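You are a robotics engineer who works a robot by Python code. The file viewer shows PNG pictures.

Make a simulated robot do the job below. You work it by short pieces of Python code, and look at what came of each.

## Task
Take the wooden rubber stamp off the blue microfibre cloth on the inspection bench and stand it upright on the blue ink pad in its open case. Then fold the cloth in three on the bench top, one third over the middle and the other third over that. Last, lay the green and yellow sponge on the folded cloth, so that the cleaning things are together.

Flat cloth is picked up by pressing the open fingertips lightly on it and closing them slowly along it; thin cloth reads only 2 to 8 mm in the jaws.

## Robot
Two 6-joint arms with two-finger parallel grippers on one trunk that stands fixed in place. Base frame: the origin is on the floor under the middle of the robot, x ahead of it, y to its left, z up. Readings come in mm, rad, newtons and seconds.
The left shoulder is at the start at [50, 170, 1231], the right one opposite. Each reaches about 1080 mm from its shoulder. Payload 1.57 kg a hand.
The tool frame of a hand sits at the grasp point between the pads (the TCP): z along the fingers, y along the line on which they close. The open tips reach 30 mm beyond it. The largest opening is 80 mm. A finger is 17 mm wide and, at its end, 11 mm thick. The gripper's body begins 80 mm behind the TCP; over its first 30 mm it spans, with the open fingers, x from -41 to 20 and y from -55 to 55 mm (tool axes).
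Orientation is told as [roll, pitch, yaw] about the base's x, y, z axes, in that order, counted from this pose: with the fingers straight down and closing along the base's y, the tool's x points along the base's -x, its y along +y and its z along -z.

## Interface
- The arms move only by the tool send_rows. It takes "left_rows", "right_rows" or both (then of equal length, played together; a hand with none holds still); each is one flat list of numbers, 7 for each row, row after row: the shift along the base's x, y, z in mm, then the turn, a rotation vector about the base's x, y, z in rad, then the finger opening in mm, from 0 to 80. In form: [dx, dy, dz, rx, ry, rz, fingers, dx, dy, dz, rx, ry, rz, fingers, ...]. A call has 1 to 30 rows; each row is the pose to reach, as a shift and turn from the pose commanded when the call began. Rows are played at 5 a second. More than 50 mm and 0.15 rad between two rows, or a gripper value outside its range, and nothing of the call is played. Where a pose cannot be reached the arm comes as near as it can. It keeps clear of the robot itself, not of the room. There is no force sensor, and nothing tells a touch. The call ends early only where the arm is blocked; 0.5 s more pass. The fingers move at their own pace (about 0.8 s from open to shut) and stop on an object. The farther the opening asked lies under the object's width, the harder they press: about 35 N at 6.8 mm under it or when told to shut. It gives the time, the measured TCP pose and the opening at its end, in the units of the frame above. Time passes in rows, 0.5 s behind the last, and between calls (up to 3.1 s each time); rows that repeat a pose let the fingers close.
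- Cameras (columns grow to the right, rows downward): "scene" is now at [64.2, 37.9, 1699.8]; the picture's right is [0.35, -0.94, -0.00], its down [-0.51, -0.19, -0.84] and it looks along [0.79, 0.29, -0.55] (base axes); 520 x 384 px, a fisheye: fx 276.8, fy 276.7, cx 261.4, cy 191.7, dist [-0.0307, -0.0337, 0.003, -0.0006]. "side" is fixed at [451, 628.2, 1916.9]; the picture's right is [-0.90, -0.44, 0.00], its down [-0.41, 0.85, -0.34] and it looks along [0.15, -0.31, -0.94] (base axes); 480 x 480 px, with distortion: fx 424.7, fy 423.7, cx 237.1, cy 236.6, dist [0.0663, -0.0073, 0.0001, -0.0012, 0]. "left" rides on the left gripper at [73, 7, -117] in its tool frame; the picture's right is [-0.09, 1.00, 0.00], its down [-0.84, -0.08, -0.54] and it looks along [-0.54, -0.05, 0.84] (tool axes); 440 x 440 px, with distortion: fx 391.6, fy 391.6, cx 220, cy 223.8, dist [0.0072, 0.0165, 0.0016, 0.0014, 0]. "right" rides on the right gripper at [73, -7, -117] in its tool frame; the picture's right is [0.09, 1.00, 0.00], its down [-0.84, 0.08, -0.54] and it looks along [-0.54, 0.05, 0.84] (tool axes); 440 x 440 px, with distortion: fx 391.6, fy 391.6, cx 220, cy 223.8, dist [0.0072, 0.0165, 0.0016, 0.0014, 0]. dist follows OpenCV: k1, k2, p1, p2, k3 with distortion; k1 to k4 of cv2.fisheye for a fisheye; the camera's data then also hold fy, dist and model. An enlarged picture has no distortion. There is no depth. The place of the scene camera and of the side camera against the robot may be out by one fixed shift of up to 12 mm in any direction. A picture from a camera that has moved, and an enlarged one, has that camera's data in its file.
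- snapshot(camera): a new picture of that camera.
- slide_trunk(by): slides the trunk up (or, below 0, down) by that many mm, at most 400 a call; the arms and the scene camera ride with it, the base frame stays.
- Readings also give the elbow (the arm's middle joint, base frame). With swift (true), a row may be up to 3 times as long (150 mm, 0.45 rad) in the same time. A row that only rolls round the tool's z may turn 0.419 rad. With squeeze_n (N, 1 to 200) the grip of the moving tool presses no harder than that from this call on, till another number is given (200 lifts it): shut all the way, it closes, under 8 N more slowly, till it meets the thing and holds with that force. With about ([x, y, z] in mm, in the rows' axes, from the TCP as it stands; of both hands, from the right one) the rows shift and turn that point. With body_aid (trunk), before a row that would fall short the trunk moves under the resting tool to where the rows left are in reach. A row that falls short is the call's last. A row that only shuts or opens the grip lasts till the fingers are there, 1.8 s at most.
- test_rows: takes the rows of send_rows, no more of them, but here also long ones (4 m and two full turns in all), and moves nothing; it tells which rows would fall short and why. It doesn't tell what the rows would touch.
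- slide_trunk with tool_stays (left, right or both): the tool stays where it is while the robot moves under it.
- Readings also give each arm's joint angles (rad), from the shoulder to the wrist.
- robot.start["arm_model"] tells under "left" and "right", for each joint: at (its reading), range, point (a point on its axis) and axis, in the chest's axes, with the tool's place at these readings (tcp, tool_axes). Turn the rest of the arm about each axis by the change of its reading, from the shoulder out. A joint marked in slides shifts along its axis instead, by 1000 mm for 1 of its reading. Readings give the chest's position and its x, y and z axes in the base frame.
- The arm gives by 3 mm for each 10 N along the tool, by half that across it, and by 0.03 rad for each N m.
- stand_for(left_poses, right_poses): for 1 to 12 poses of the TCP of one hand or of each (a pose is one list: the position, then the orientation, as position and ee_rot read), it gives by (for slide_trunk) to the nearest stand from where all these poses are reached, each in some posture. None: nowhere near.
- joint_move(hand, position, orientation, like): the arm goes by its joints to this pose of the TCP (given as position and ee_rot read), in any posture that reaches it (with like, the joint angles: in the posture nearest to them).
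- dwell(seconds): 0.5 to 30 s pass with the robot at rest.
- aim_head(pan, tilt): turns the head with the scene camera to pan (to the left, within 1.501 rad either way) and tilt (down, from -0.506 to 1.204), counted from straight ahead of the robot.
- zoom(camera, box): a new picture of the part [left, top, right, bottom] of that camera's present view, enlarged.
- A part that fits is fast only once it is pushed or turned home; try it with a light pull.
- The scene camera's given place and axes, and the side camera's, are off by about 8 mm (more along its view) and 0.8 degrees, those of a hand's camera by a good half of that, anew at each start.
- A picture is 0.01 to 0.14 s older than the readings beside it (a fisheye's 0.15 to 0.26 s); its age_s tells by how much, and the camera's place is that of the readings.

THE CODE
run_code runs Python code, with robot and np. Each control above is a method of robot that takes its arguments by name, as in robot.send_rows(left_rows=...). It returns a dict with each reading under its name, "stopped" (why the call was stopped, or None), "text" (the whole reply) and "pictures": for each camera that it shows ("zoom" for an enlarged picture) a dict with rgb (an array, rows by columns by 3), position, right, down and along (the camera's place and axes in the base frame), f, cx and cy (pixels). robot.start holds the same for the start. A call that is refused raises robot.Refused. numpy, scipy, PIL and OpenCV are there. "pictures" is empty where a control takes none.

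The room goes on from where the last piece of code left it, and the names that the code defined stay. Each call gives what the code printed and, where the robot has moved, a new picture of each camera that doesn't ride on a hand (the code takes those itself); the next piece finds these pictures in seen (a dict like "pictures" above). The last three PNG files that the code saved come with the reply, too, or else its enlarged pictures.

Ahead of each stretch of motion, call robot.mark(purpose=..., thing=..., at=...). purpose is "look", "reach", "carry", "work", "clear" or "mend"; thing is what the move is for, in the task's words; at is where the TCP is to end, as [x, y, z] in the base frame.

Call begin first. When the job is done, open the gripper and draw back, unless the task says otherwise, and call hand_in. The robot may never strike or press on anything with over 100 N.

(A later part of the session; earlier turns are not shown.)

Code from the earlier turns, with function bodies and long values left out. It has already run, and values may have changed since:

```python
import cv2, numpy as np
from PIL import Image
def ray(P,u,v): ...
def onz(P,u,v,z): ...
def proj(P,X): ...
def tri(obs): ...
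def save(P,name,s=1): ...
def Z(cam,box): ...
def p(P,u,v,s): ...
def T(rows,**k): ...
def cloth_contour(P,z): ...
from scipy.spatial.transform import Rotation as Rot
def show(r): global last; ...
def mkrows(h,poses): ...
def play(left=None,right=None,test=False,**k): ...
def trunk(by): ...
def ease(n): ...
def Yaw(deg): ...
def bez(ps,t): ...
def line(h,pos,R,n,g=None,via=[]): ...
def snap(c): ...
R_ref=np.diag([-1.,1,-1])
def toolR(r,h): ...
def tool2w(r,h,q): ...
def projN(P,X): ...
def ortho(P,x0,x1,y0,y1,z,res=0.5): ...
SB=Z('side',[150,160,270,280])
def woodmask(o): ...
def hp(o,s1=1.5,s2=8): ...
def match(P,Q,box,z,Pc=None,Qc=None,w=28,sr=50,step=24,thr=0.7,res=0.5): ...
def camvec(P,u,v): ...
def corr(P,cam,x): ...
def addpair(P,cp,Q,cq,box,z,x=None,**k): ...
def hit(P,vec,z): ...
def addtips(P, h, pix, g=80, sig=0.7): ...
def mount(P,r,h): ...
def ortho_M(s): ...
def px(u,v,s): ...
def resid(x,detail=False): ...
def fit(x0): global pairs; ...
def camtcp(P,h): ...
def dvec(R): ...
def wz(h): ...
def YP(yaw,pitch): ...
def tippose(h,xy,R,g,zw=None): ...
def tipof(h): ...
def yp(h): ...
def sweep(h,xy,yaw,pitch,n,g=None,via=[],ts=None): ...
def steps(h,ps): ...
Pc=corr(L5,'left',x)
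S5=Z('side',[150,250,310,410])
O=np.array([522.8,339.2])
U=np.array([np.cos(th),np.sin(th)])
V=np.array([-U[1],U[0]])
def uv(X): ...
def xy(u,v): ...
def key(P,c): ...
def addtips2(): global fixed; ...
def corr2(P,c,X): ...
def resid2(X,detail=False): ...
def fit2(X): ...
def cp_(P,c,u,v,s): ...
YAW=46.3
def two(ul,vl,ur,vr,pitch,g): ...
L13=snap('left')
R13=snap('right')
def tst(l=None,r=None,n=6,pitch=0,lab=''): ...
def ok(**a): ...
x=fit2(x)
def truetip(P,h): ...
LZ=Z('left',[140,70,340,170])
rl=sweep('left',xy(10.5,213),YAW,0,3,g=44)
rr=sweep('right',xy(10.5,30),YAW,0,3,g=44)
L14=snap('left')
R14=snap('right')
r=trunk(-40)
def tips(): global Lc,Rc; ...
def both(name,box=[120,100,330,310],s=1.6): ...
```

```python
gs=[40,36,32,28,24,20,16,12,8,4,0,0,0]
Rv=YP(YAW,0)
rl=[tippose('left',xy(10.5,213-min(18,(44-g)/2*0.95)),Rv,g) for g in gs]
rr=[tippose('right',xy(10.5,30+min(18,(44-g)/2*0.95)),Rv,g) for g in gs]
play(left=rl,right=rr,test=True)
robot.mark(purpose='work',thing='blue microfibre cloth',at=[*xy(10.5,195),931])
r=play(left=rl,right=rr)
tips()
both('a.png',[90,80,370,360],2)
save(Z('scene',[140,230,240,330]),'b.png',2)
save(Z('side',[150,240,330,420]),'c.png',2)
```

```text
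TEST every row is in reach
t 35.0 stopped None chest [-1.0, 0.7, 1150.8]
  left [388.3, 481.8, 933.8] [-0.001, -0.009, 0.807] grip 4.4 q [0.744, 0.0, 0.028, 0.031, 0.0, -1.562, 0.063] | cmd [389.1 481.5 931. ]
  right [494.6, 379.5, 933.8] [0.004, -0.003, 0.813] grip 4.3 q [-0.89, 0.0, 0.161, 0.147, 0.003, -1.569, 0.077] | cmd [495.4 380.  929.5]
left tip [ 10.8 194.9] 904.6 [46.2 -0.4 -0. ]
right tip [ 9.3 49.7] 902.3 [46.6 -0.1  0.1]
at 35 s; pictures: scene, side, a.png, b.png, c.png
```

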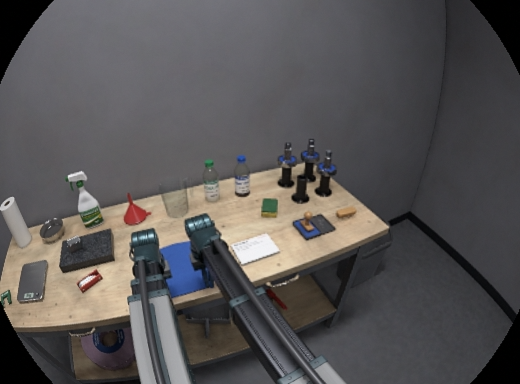

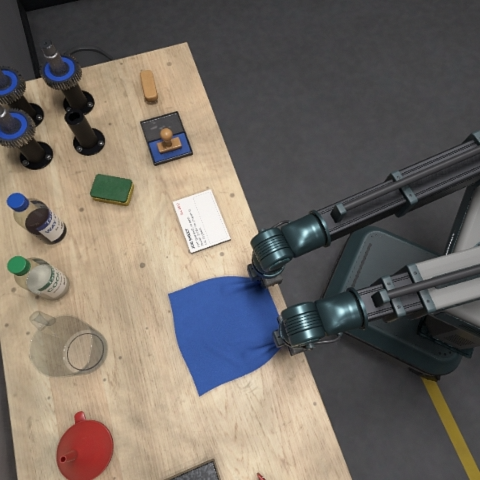

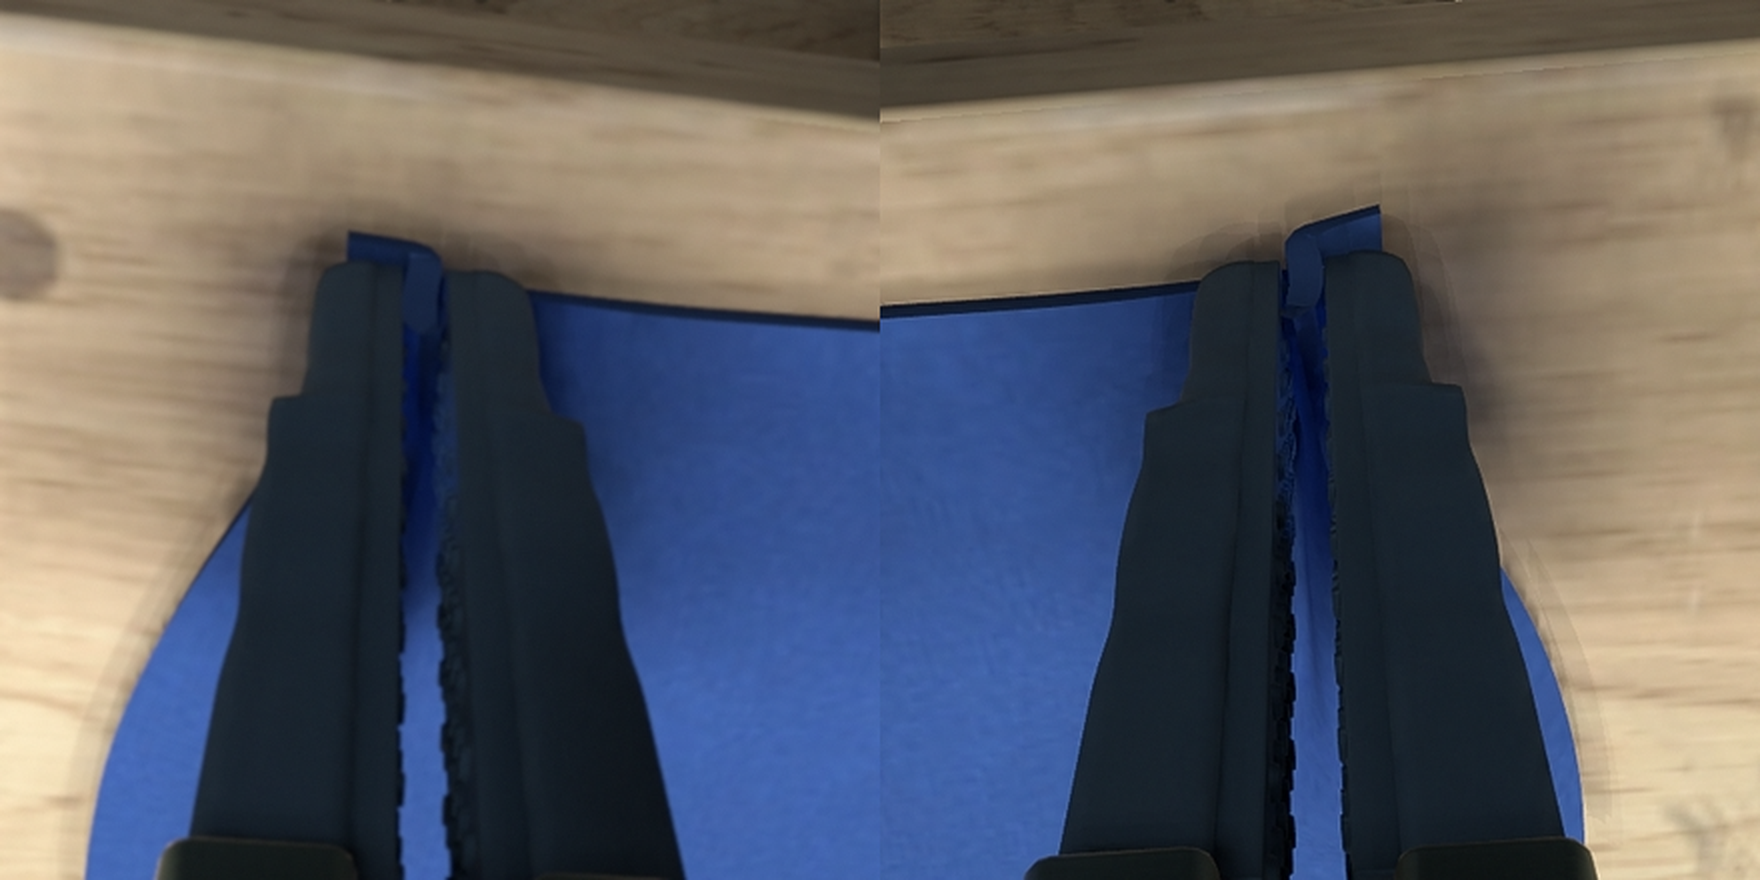

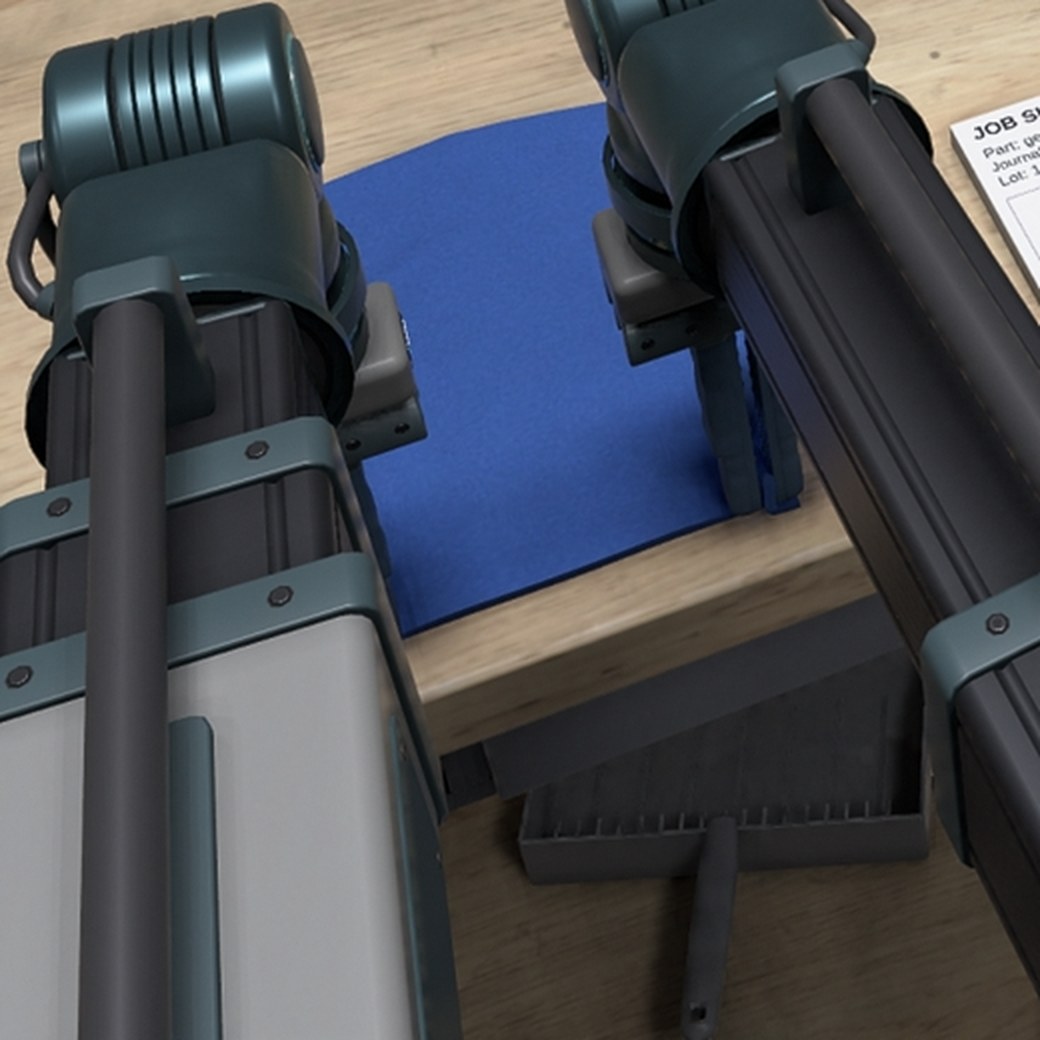

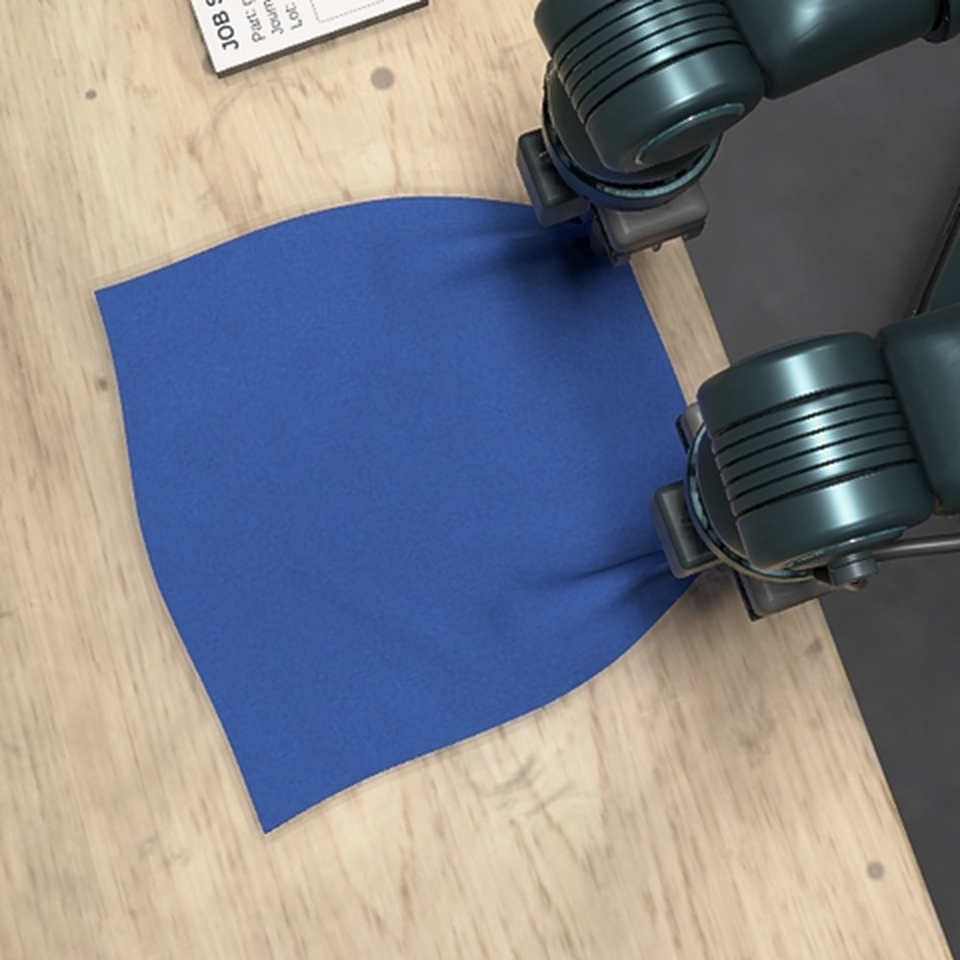

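```python
robot.mark(purpose='work',thing='blue microfibre cloth',at=[*xy(150,195),945])
r=trunk(38)
tips()
both('a.png',[20,0,420,400],2)
save(Z('scene',[140,230,240,330]),'b.png',2)
save(Z('side',[150,240,330,420]),'c.png',2)
```

```text
t 36.1 stopped None chest [1.4, 1.5, 1189.3]
  left [390.1, 482.1, 967.6] [0.0, -0.003, 0.803] grip 4.4 q [0.742, 0.0, 0.028, 0.031, 0.0, -1.567, 0.063] | cmd [389.1 481.5 969. ]
  right [494.6, 381.6, 968.2] [0.003, 0.003, 0.811] grip 4.2 q [-0.89, 0.0, 0.161, 0.147, 0.005, -1.571, 0.077] | cmd [495.4 380.  967.5]
left tip [ 10.7 194.1] 939.2 [46.1 -0.2 -0.1]
right tip [11.7 49.1] 938.8 [46.6  0.2  0.2]
at 36 s; pictures: scene, side, a.png, b.png, c.png
```

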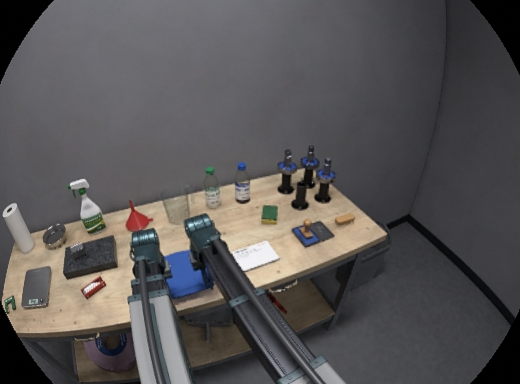

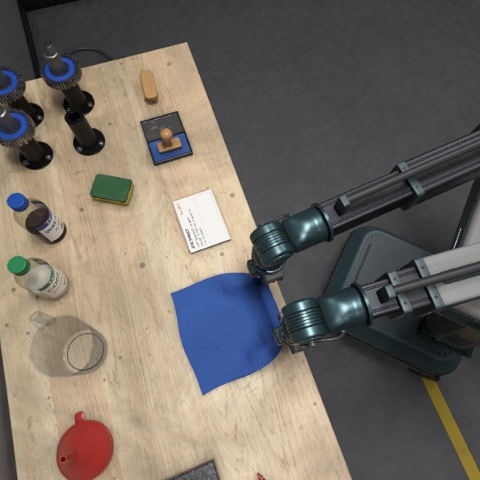

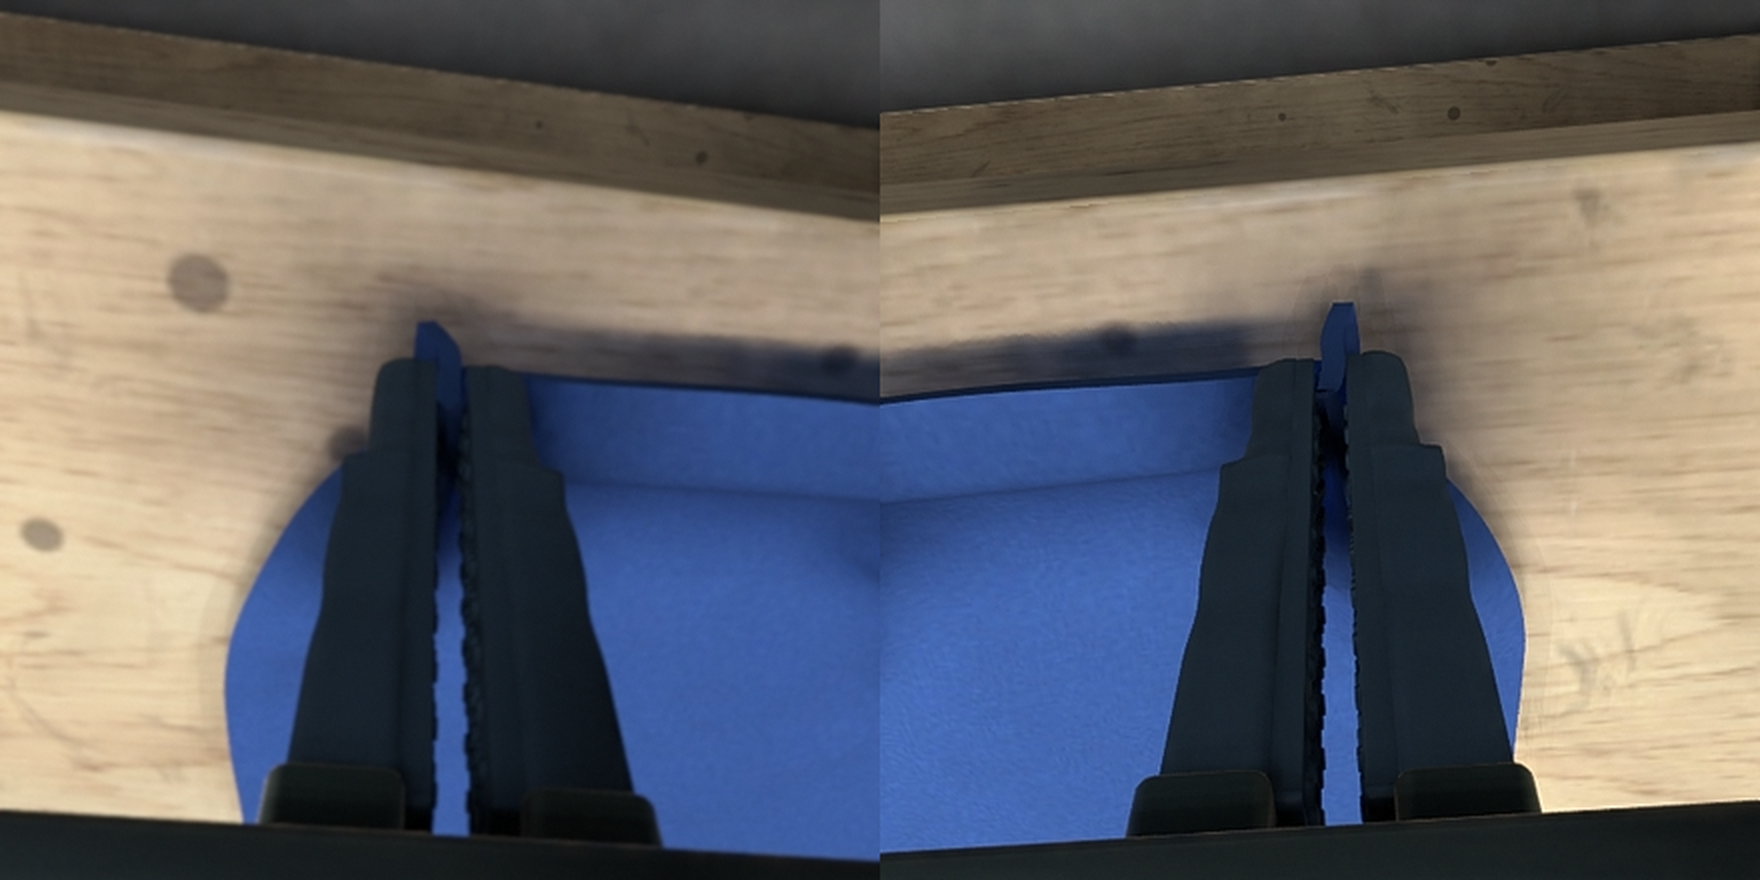

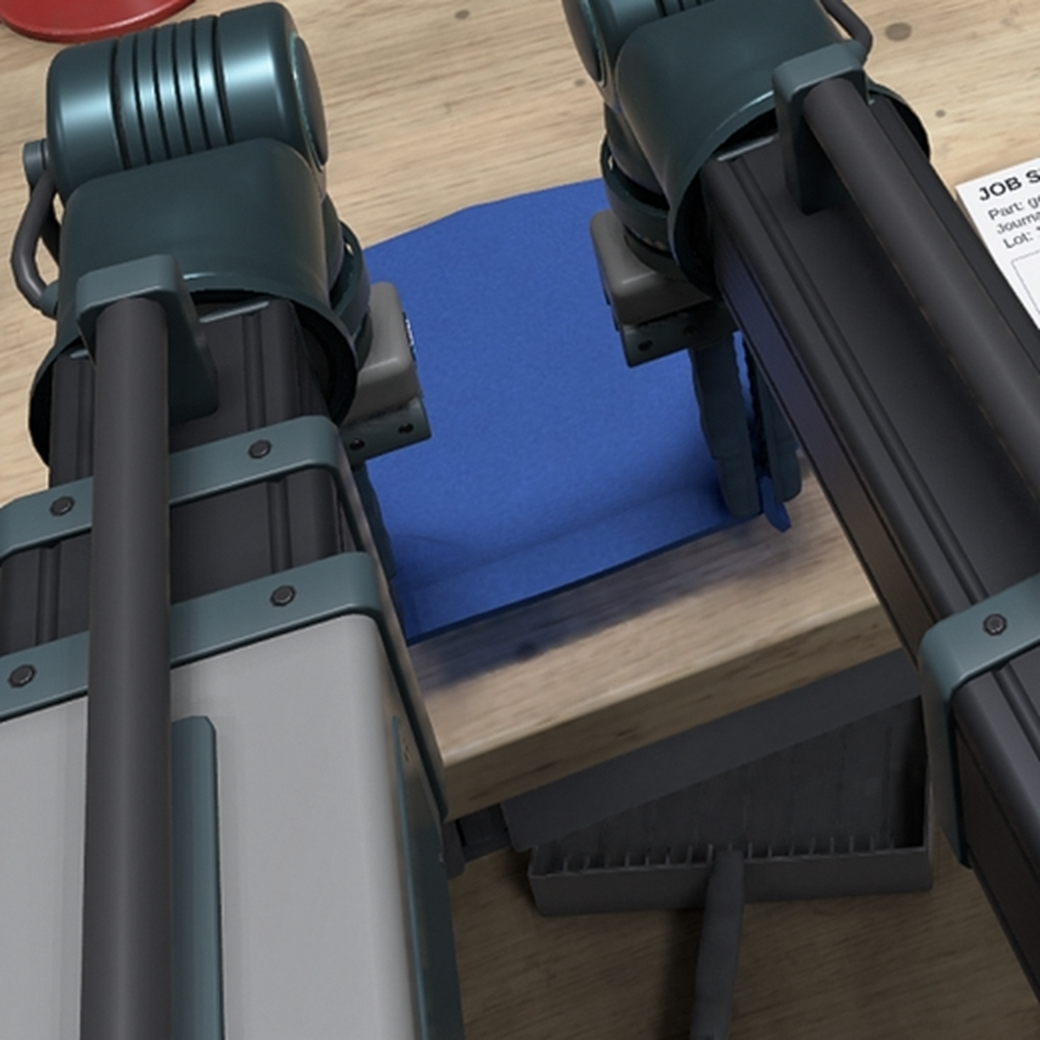

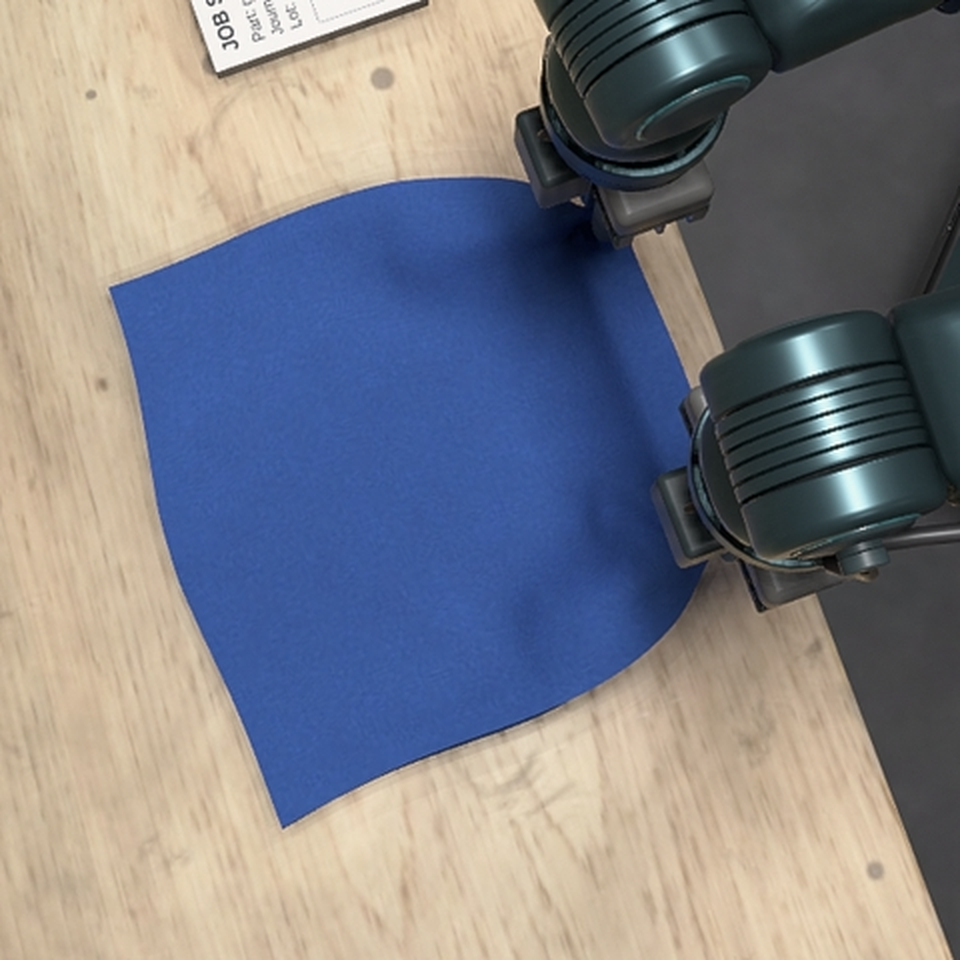

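```python
import time
def outline(z=903,name=None):
    global SO
    SO=Z('side',[140,230,330,420])
    C,c=cloth_contour(corr(SO,'side',x),z);Q=uv(C)
    for v in range(0,250,20):
        k=np.abs(Q[:,1]-v)<1.0;k2=np.abs(Q[:,0]-v)<1.0
        print(v,'u:',(round(float(Q[k,0].min()),1),round(float(Q[k,0].max()),1)) if k.any() else None,' v:',(round(float(Q[k2,1].min()),1),round(float(Q[k2,1].max()),1)) if k2.any() else None)
    return Q
def topview(P,cam,name,z=904,box=(-40,280,-40,280),res=0.33):
    Pc=corr2(P,cam,x)
    us=np.arange(box[1],box[0],-res);vs=np.arange(box[3],box[2],-res)
    Vv,Uu=np.meshgrid(vs,us);XY=O+Uu[...,None]*U+Vv[...,None]*V
    q=projN(Pc,np.concatenate([XY,np.full(Uu.shape+(1,),z)],-1)).astype(np.float32)
    im=cv2.remap(np.array(P['rgb']).astype(np.uint8),q[...,0],q[...,1],cv2.INTER_CUBIC)
    im=(255*(im/255.)**0.8).astype(np.uint8)
    for g in range(-40,300,40):
        a=int((box[1]-g)/res);b=int((box[3]-g)/res)
        cv2.line(im,(0,a),(25,a),(255,0,0),1);cv2.putText(im,str(g),(28,a+5),0,0.5,(255,0,0),1)
        cv2.line(im,(b,0),(b,20),(255,0,0),1);cv2.putText(im,str(g),(b-12,36),0,0.5,(255,0,0),1)
    Image.fromarray(im).save(name)
Q=outline()
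Lf=Z('left',[20,0,420,400])
print('strip edge',uv(onz(*cp_(Lf,'left',100,385,2),937)),'crease',uv(onz(*cp_(Lf,'left',100,492,2),935)))
rl=sweep('left',xy(82,195),YAW,23,9); rr=sweep('right',xy(82,48),YAW,23,9)
play(left=rl,right=rr,test=True)
topview(SO,'side','a.png')
```

```text
0 u: (77.1, 228.4)  v: (89.9, 130.3)
20 u: (34.8, 229.2)  v: (63.7, 160.8)
40 u: (35.1, 229.8)  v: (15.4, 218.0)
60 u: (37.5, 232.0)  v: (6.9, 227.7)
80 u: (1.9, 235.2)  v: (-0.0, 233.1)
100 u: (0.6, 237.6)  v: (-4.1, 235.8)
120 u: (0.5, 238.1)  v: (-5.4, 236.9)
140 u: (8.5, 237.7)  v: (-5.0, 236.4)
160 u: (12.5, 235.4)  v: (-4.1, 236.1)
180 u: (33.9, 232.4)  v: (-2.5, 236.6)
200 u: (34.8, 230.4)  v: (-0.6, 238.4)
220 u: (42.4, 229.2)  v: (-0.3, 241.1)
240 u: (208.0, 228.0)  v: None
strip edge [  2.4 125.8] crease [ 27.7 116.8]
TEST every row is in reach
at 36 s; pictures: scene, side, a.png
```

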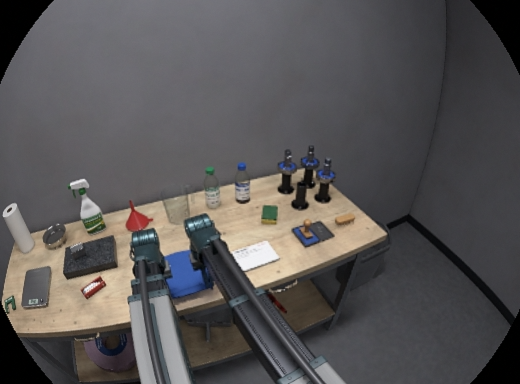

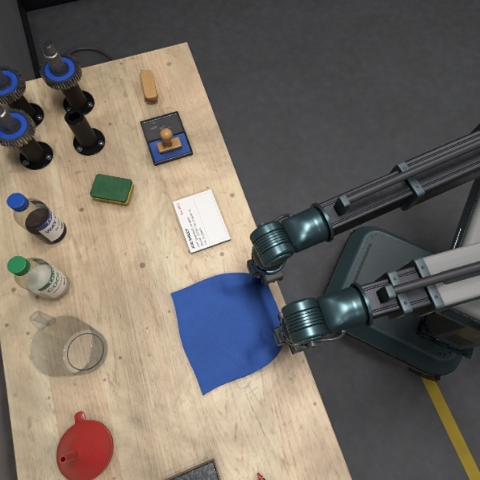

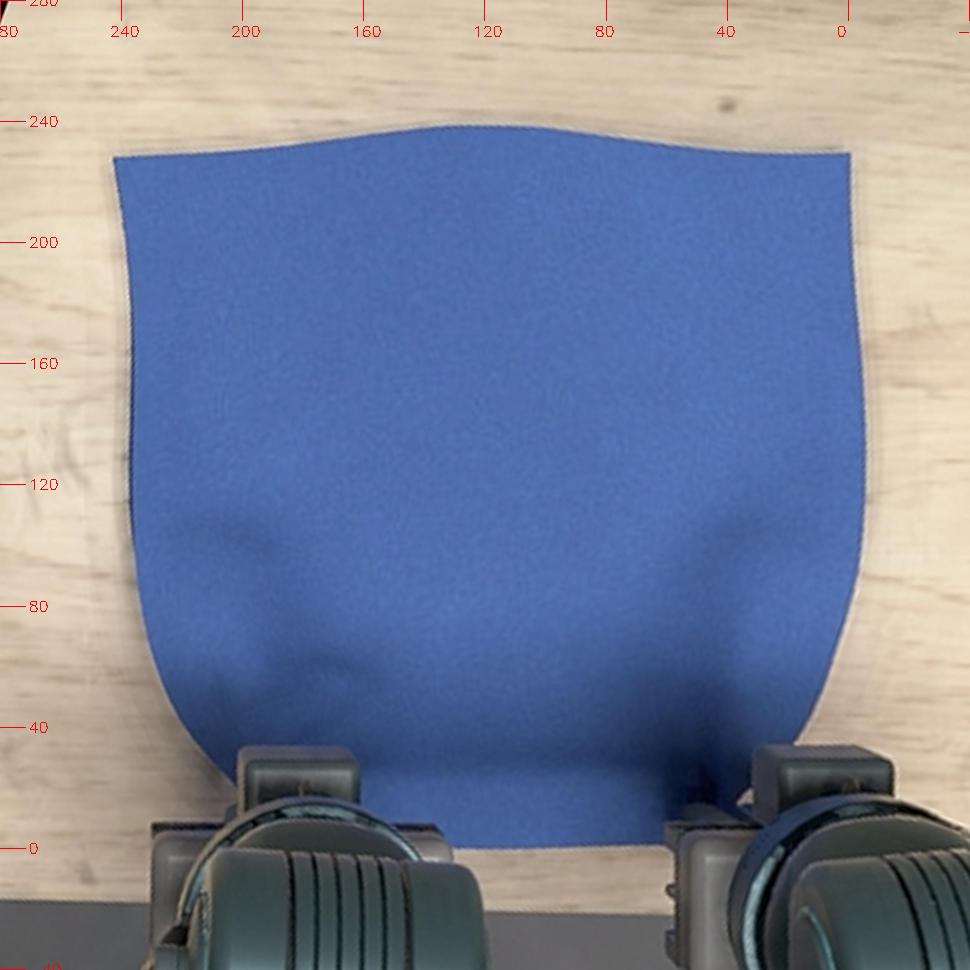

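```python
robot.mark(purpose='work',thing='blue microfibre cloth',at=[*rl[-1][0]])
r=play(left=rl,right=rr)
tips();L16,R16=Lc,Rc
both('a.png',[0,0,440,440],2)
save(Z('scene',[130,215,240,325]),'b.png',2)
save(Z('side',[130,230,330,430]),'c.png',2)
```

```text
t 38.4 stopped None chest [1.8, 1.9, 1189.5]
  left [447.2, 542.1, 985.4] [-0.004, 0.406, 0.81] grip 4.4 q [0.761, 0.0, 0.113, 0.115, 0.024, -1.974, 0.056] | cmd [446.6 541.7 986.5]
  right [551.3, 439.4, 983.7] [0.005, 0.392, 0.814] grip 4.2 q [-0.874, 0.0, 0.237, 0.234, 0.031, -1.96, 0.068] | cmd [552.8 440.1 985. ]
left tip [ 82.2 193.5] 959.6 [46.4 23.2 -0.3]
right tip [80.7 48.9] 956.2 [46.6 22.6  0.3]
at 38 s; pictures: scene, side, a.png, b.png, c.png
```

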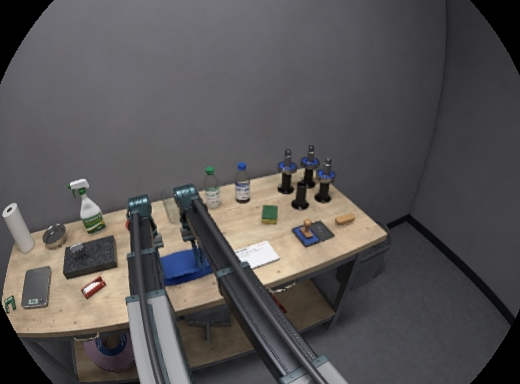

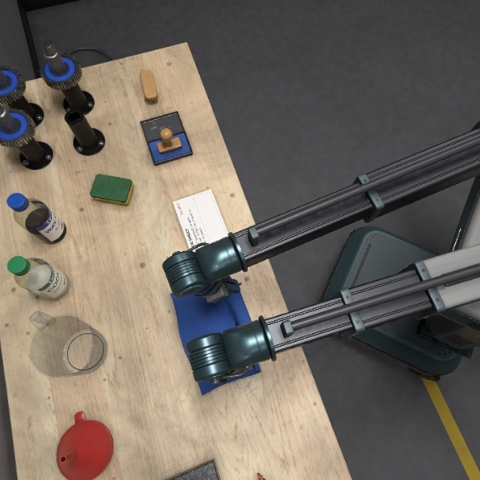

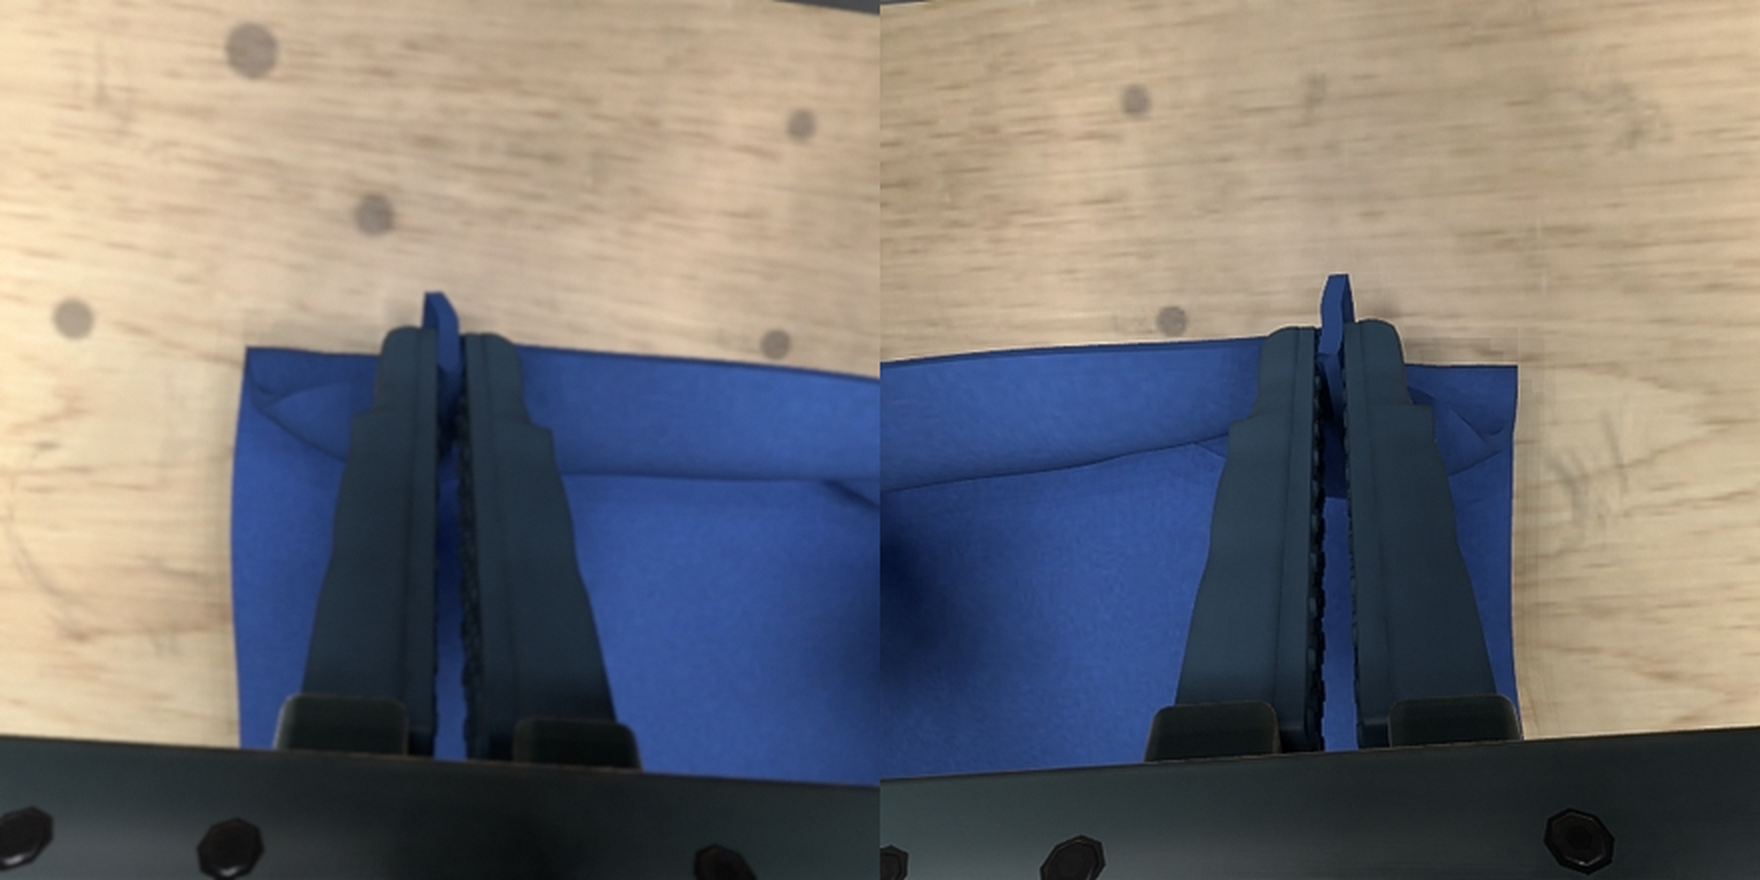

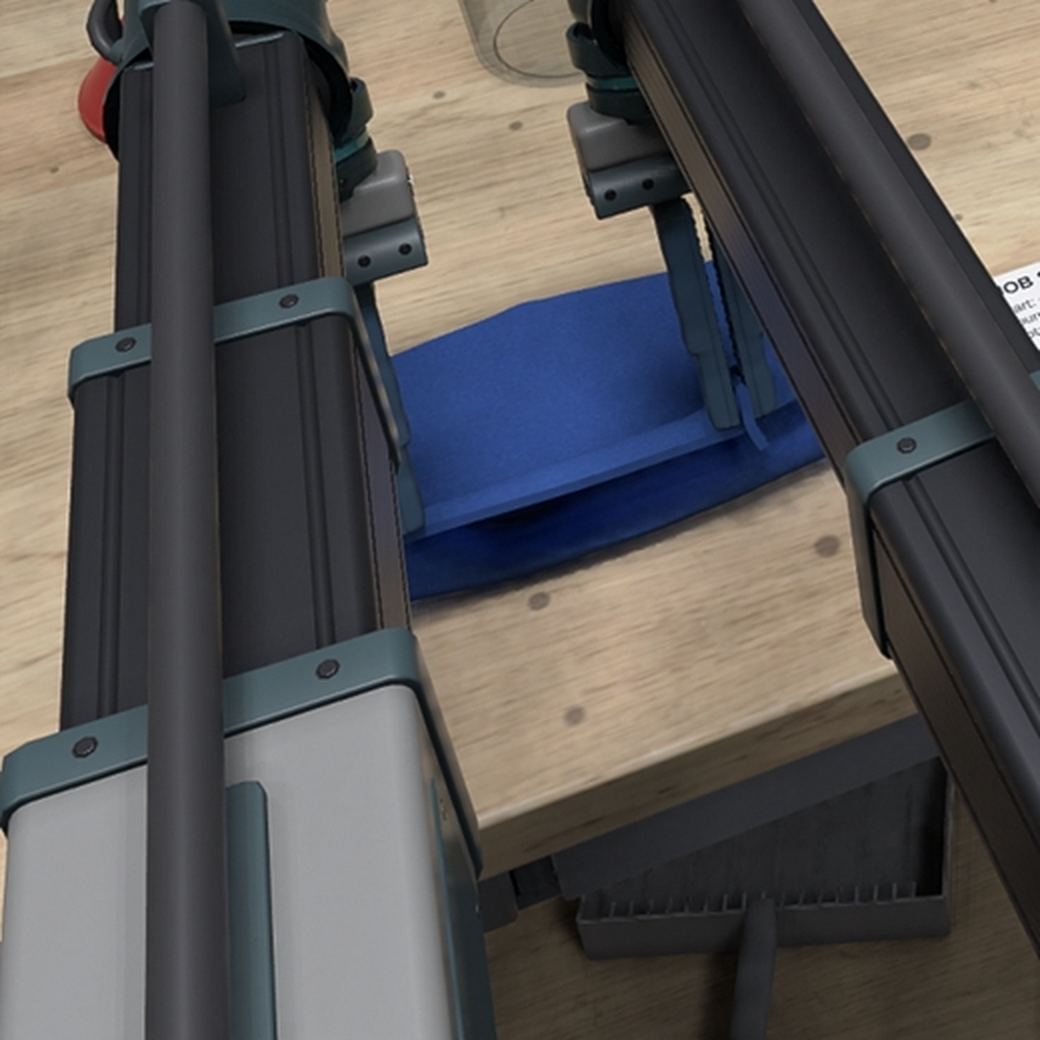

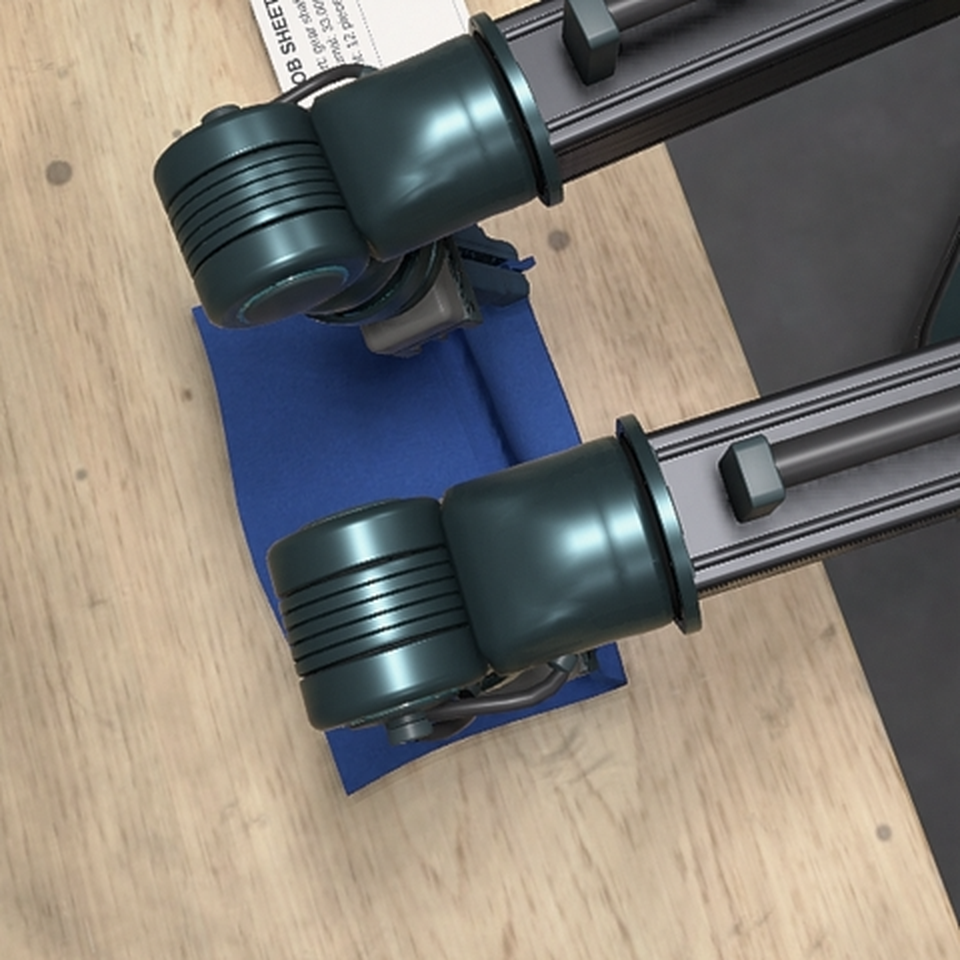

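```python
SH=Z('side',[130,230,330,430]);SCz=Z('scene',[130,215,240,325])
Lf=Z('left',[0,0,440,440]);Rf=Z('right',[0,0,440,440])
X,e=tri([cp_(Lf,'left',1517-880,366,2),cp_(SH,'side',627,684,2)]);print('left crest corner',uv(X),X[2],e)
for zz in (903,910,917): print(zz,'right crest',uv(onz(*cp_(Rf,'right',246,347,2),zz)),'left',uv(onz(*cp_(Lf,'left',637,366,2),zz)),'scene crest',[uv(onz(*cp_(SCz,'scene',*q,2),zz)) for q in [(415,598),(600,549),(825,458)]])
print('far corners',uv(onz(*cp_(SH,'side',193,307,2),903)),uv(onz(*cp_(SH,'side',347,795,2),903)))
def bright(P,name,s=2,g=0.6):
    im=np.array(P['rgb']).astype(float)[...,2];lo,hi=20,190
    Image.fromarray((255*np.clip((im-lo)/(hi-lo),0,1)).astype(np.uint8)).resize((int(im.shape[1]*s),int(im.shape[0]*s)),Image.LANCZOS).save(name)
bright(Z('left',[200,120,350,270]),'a.png');bright(Z('right',[100,120,250,270]),'b.png');bright(Z('scene',[165,245,220,290]),'c.png')
import shutil;print(shutil.which('gcc'),shutil.which('cc'))
try:
    import numba;print('numba')
except Exception as e: print(e)
```

```text
left crest corner [ 90.5 241. ] 911.1670256690184 [0.04342698750185082, 0.043426987501950565]
903 right crest [84.4 -4. ] left [ 91.1 242.6] scene crest [array([ 92.5, 193.2]), array([ 83.9, 117.6]), array([89.7, 15.5])]
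910 right crest [83.9 -2.6] left [ 90.5 241.3] scene crest [array([ 86.6, 192.7]), array([ 78.1, 117.7]), array([83.9, 16.6])]
917 right crest [83.4 -1.3] left [ 90.  239.9] scene crest [array([ 80.7, 192.1]), array([ 72.4, 117.9]), array([78. , 17.7])]
far corners [229.6  -1.2] [229.3 242.4]
None None
No module named 'numba'
at 38 s; pictures: a.png, b.png, c.png
```

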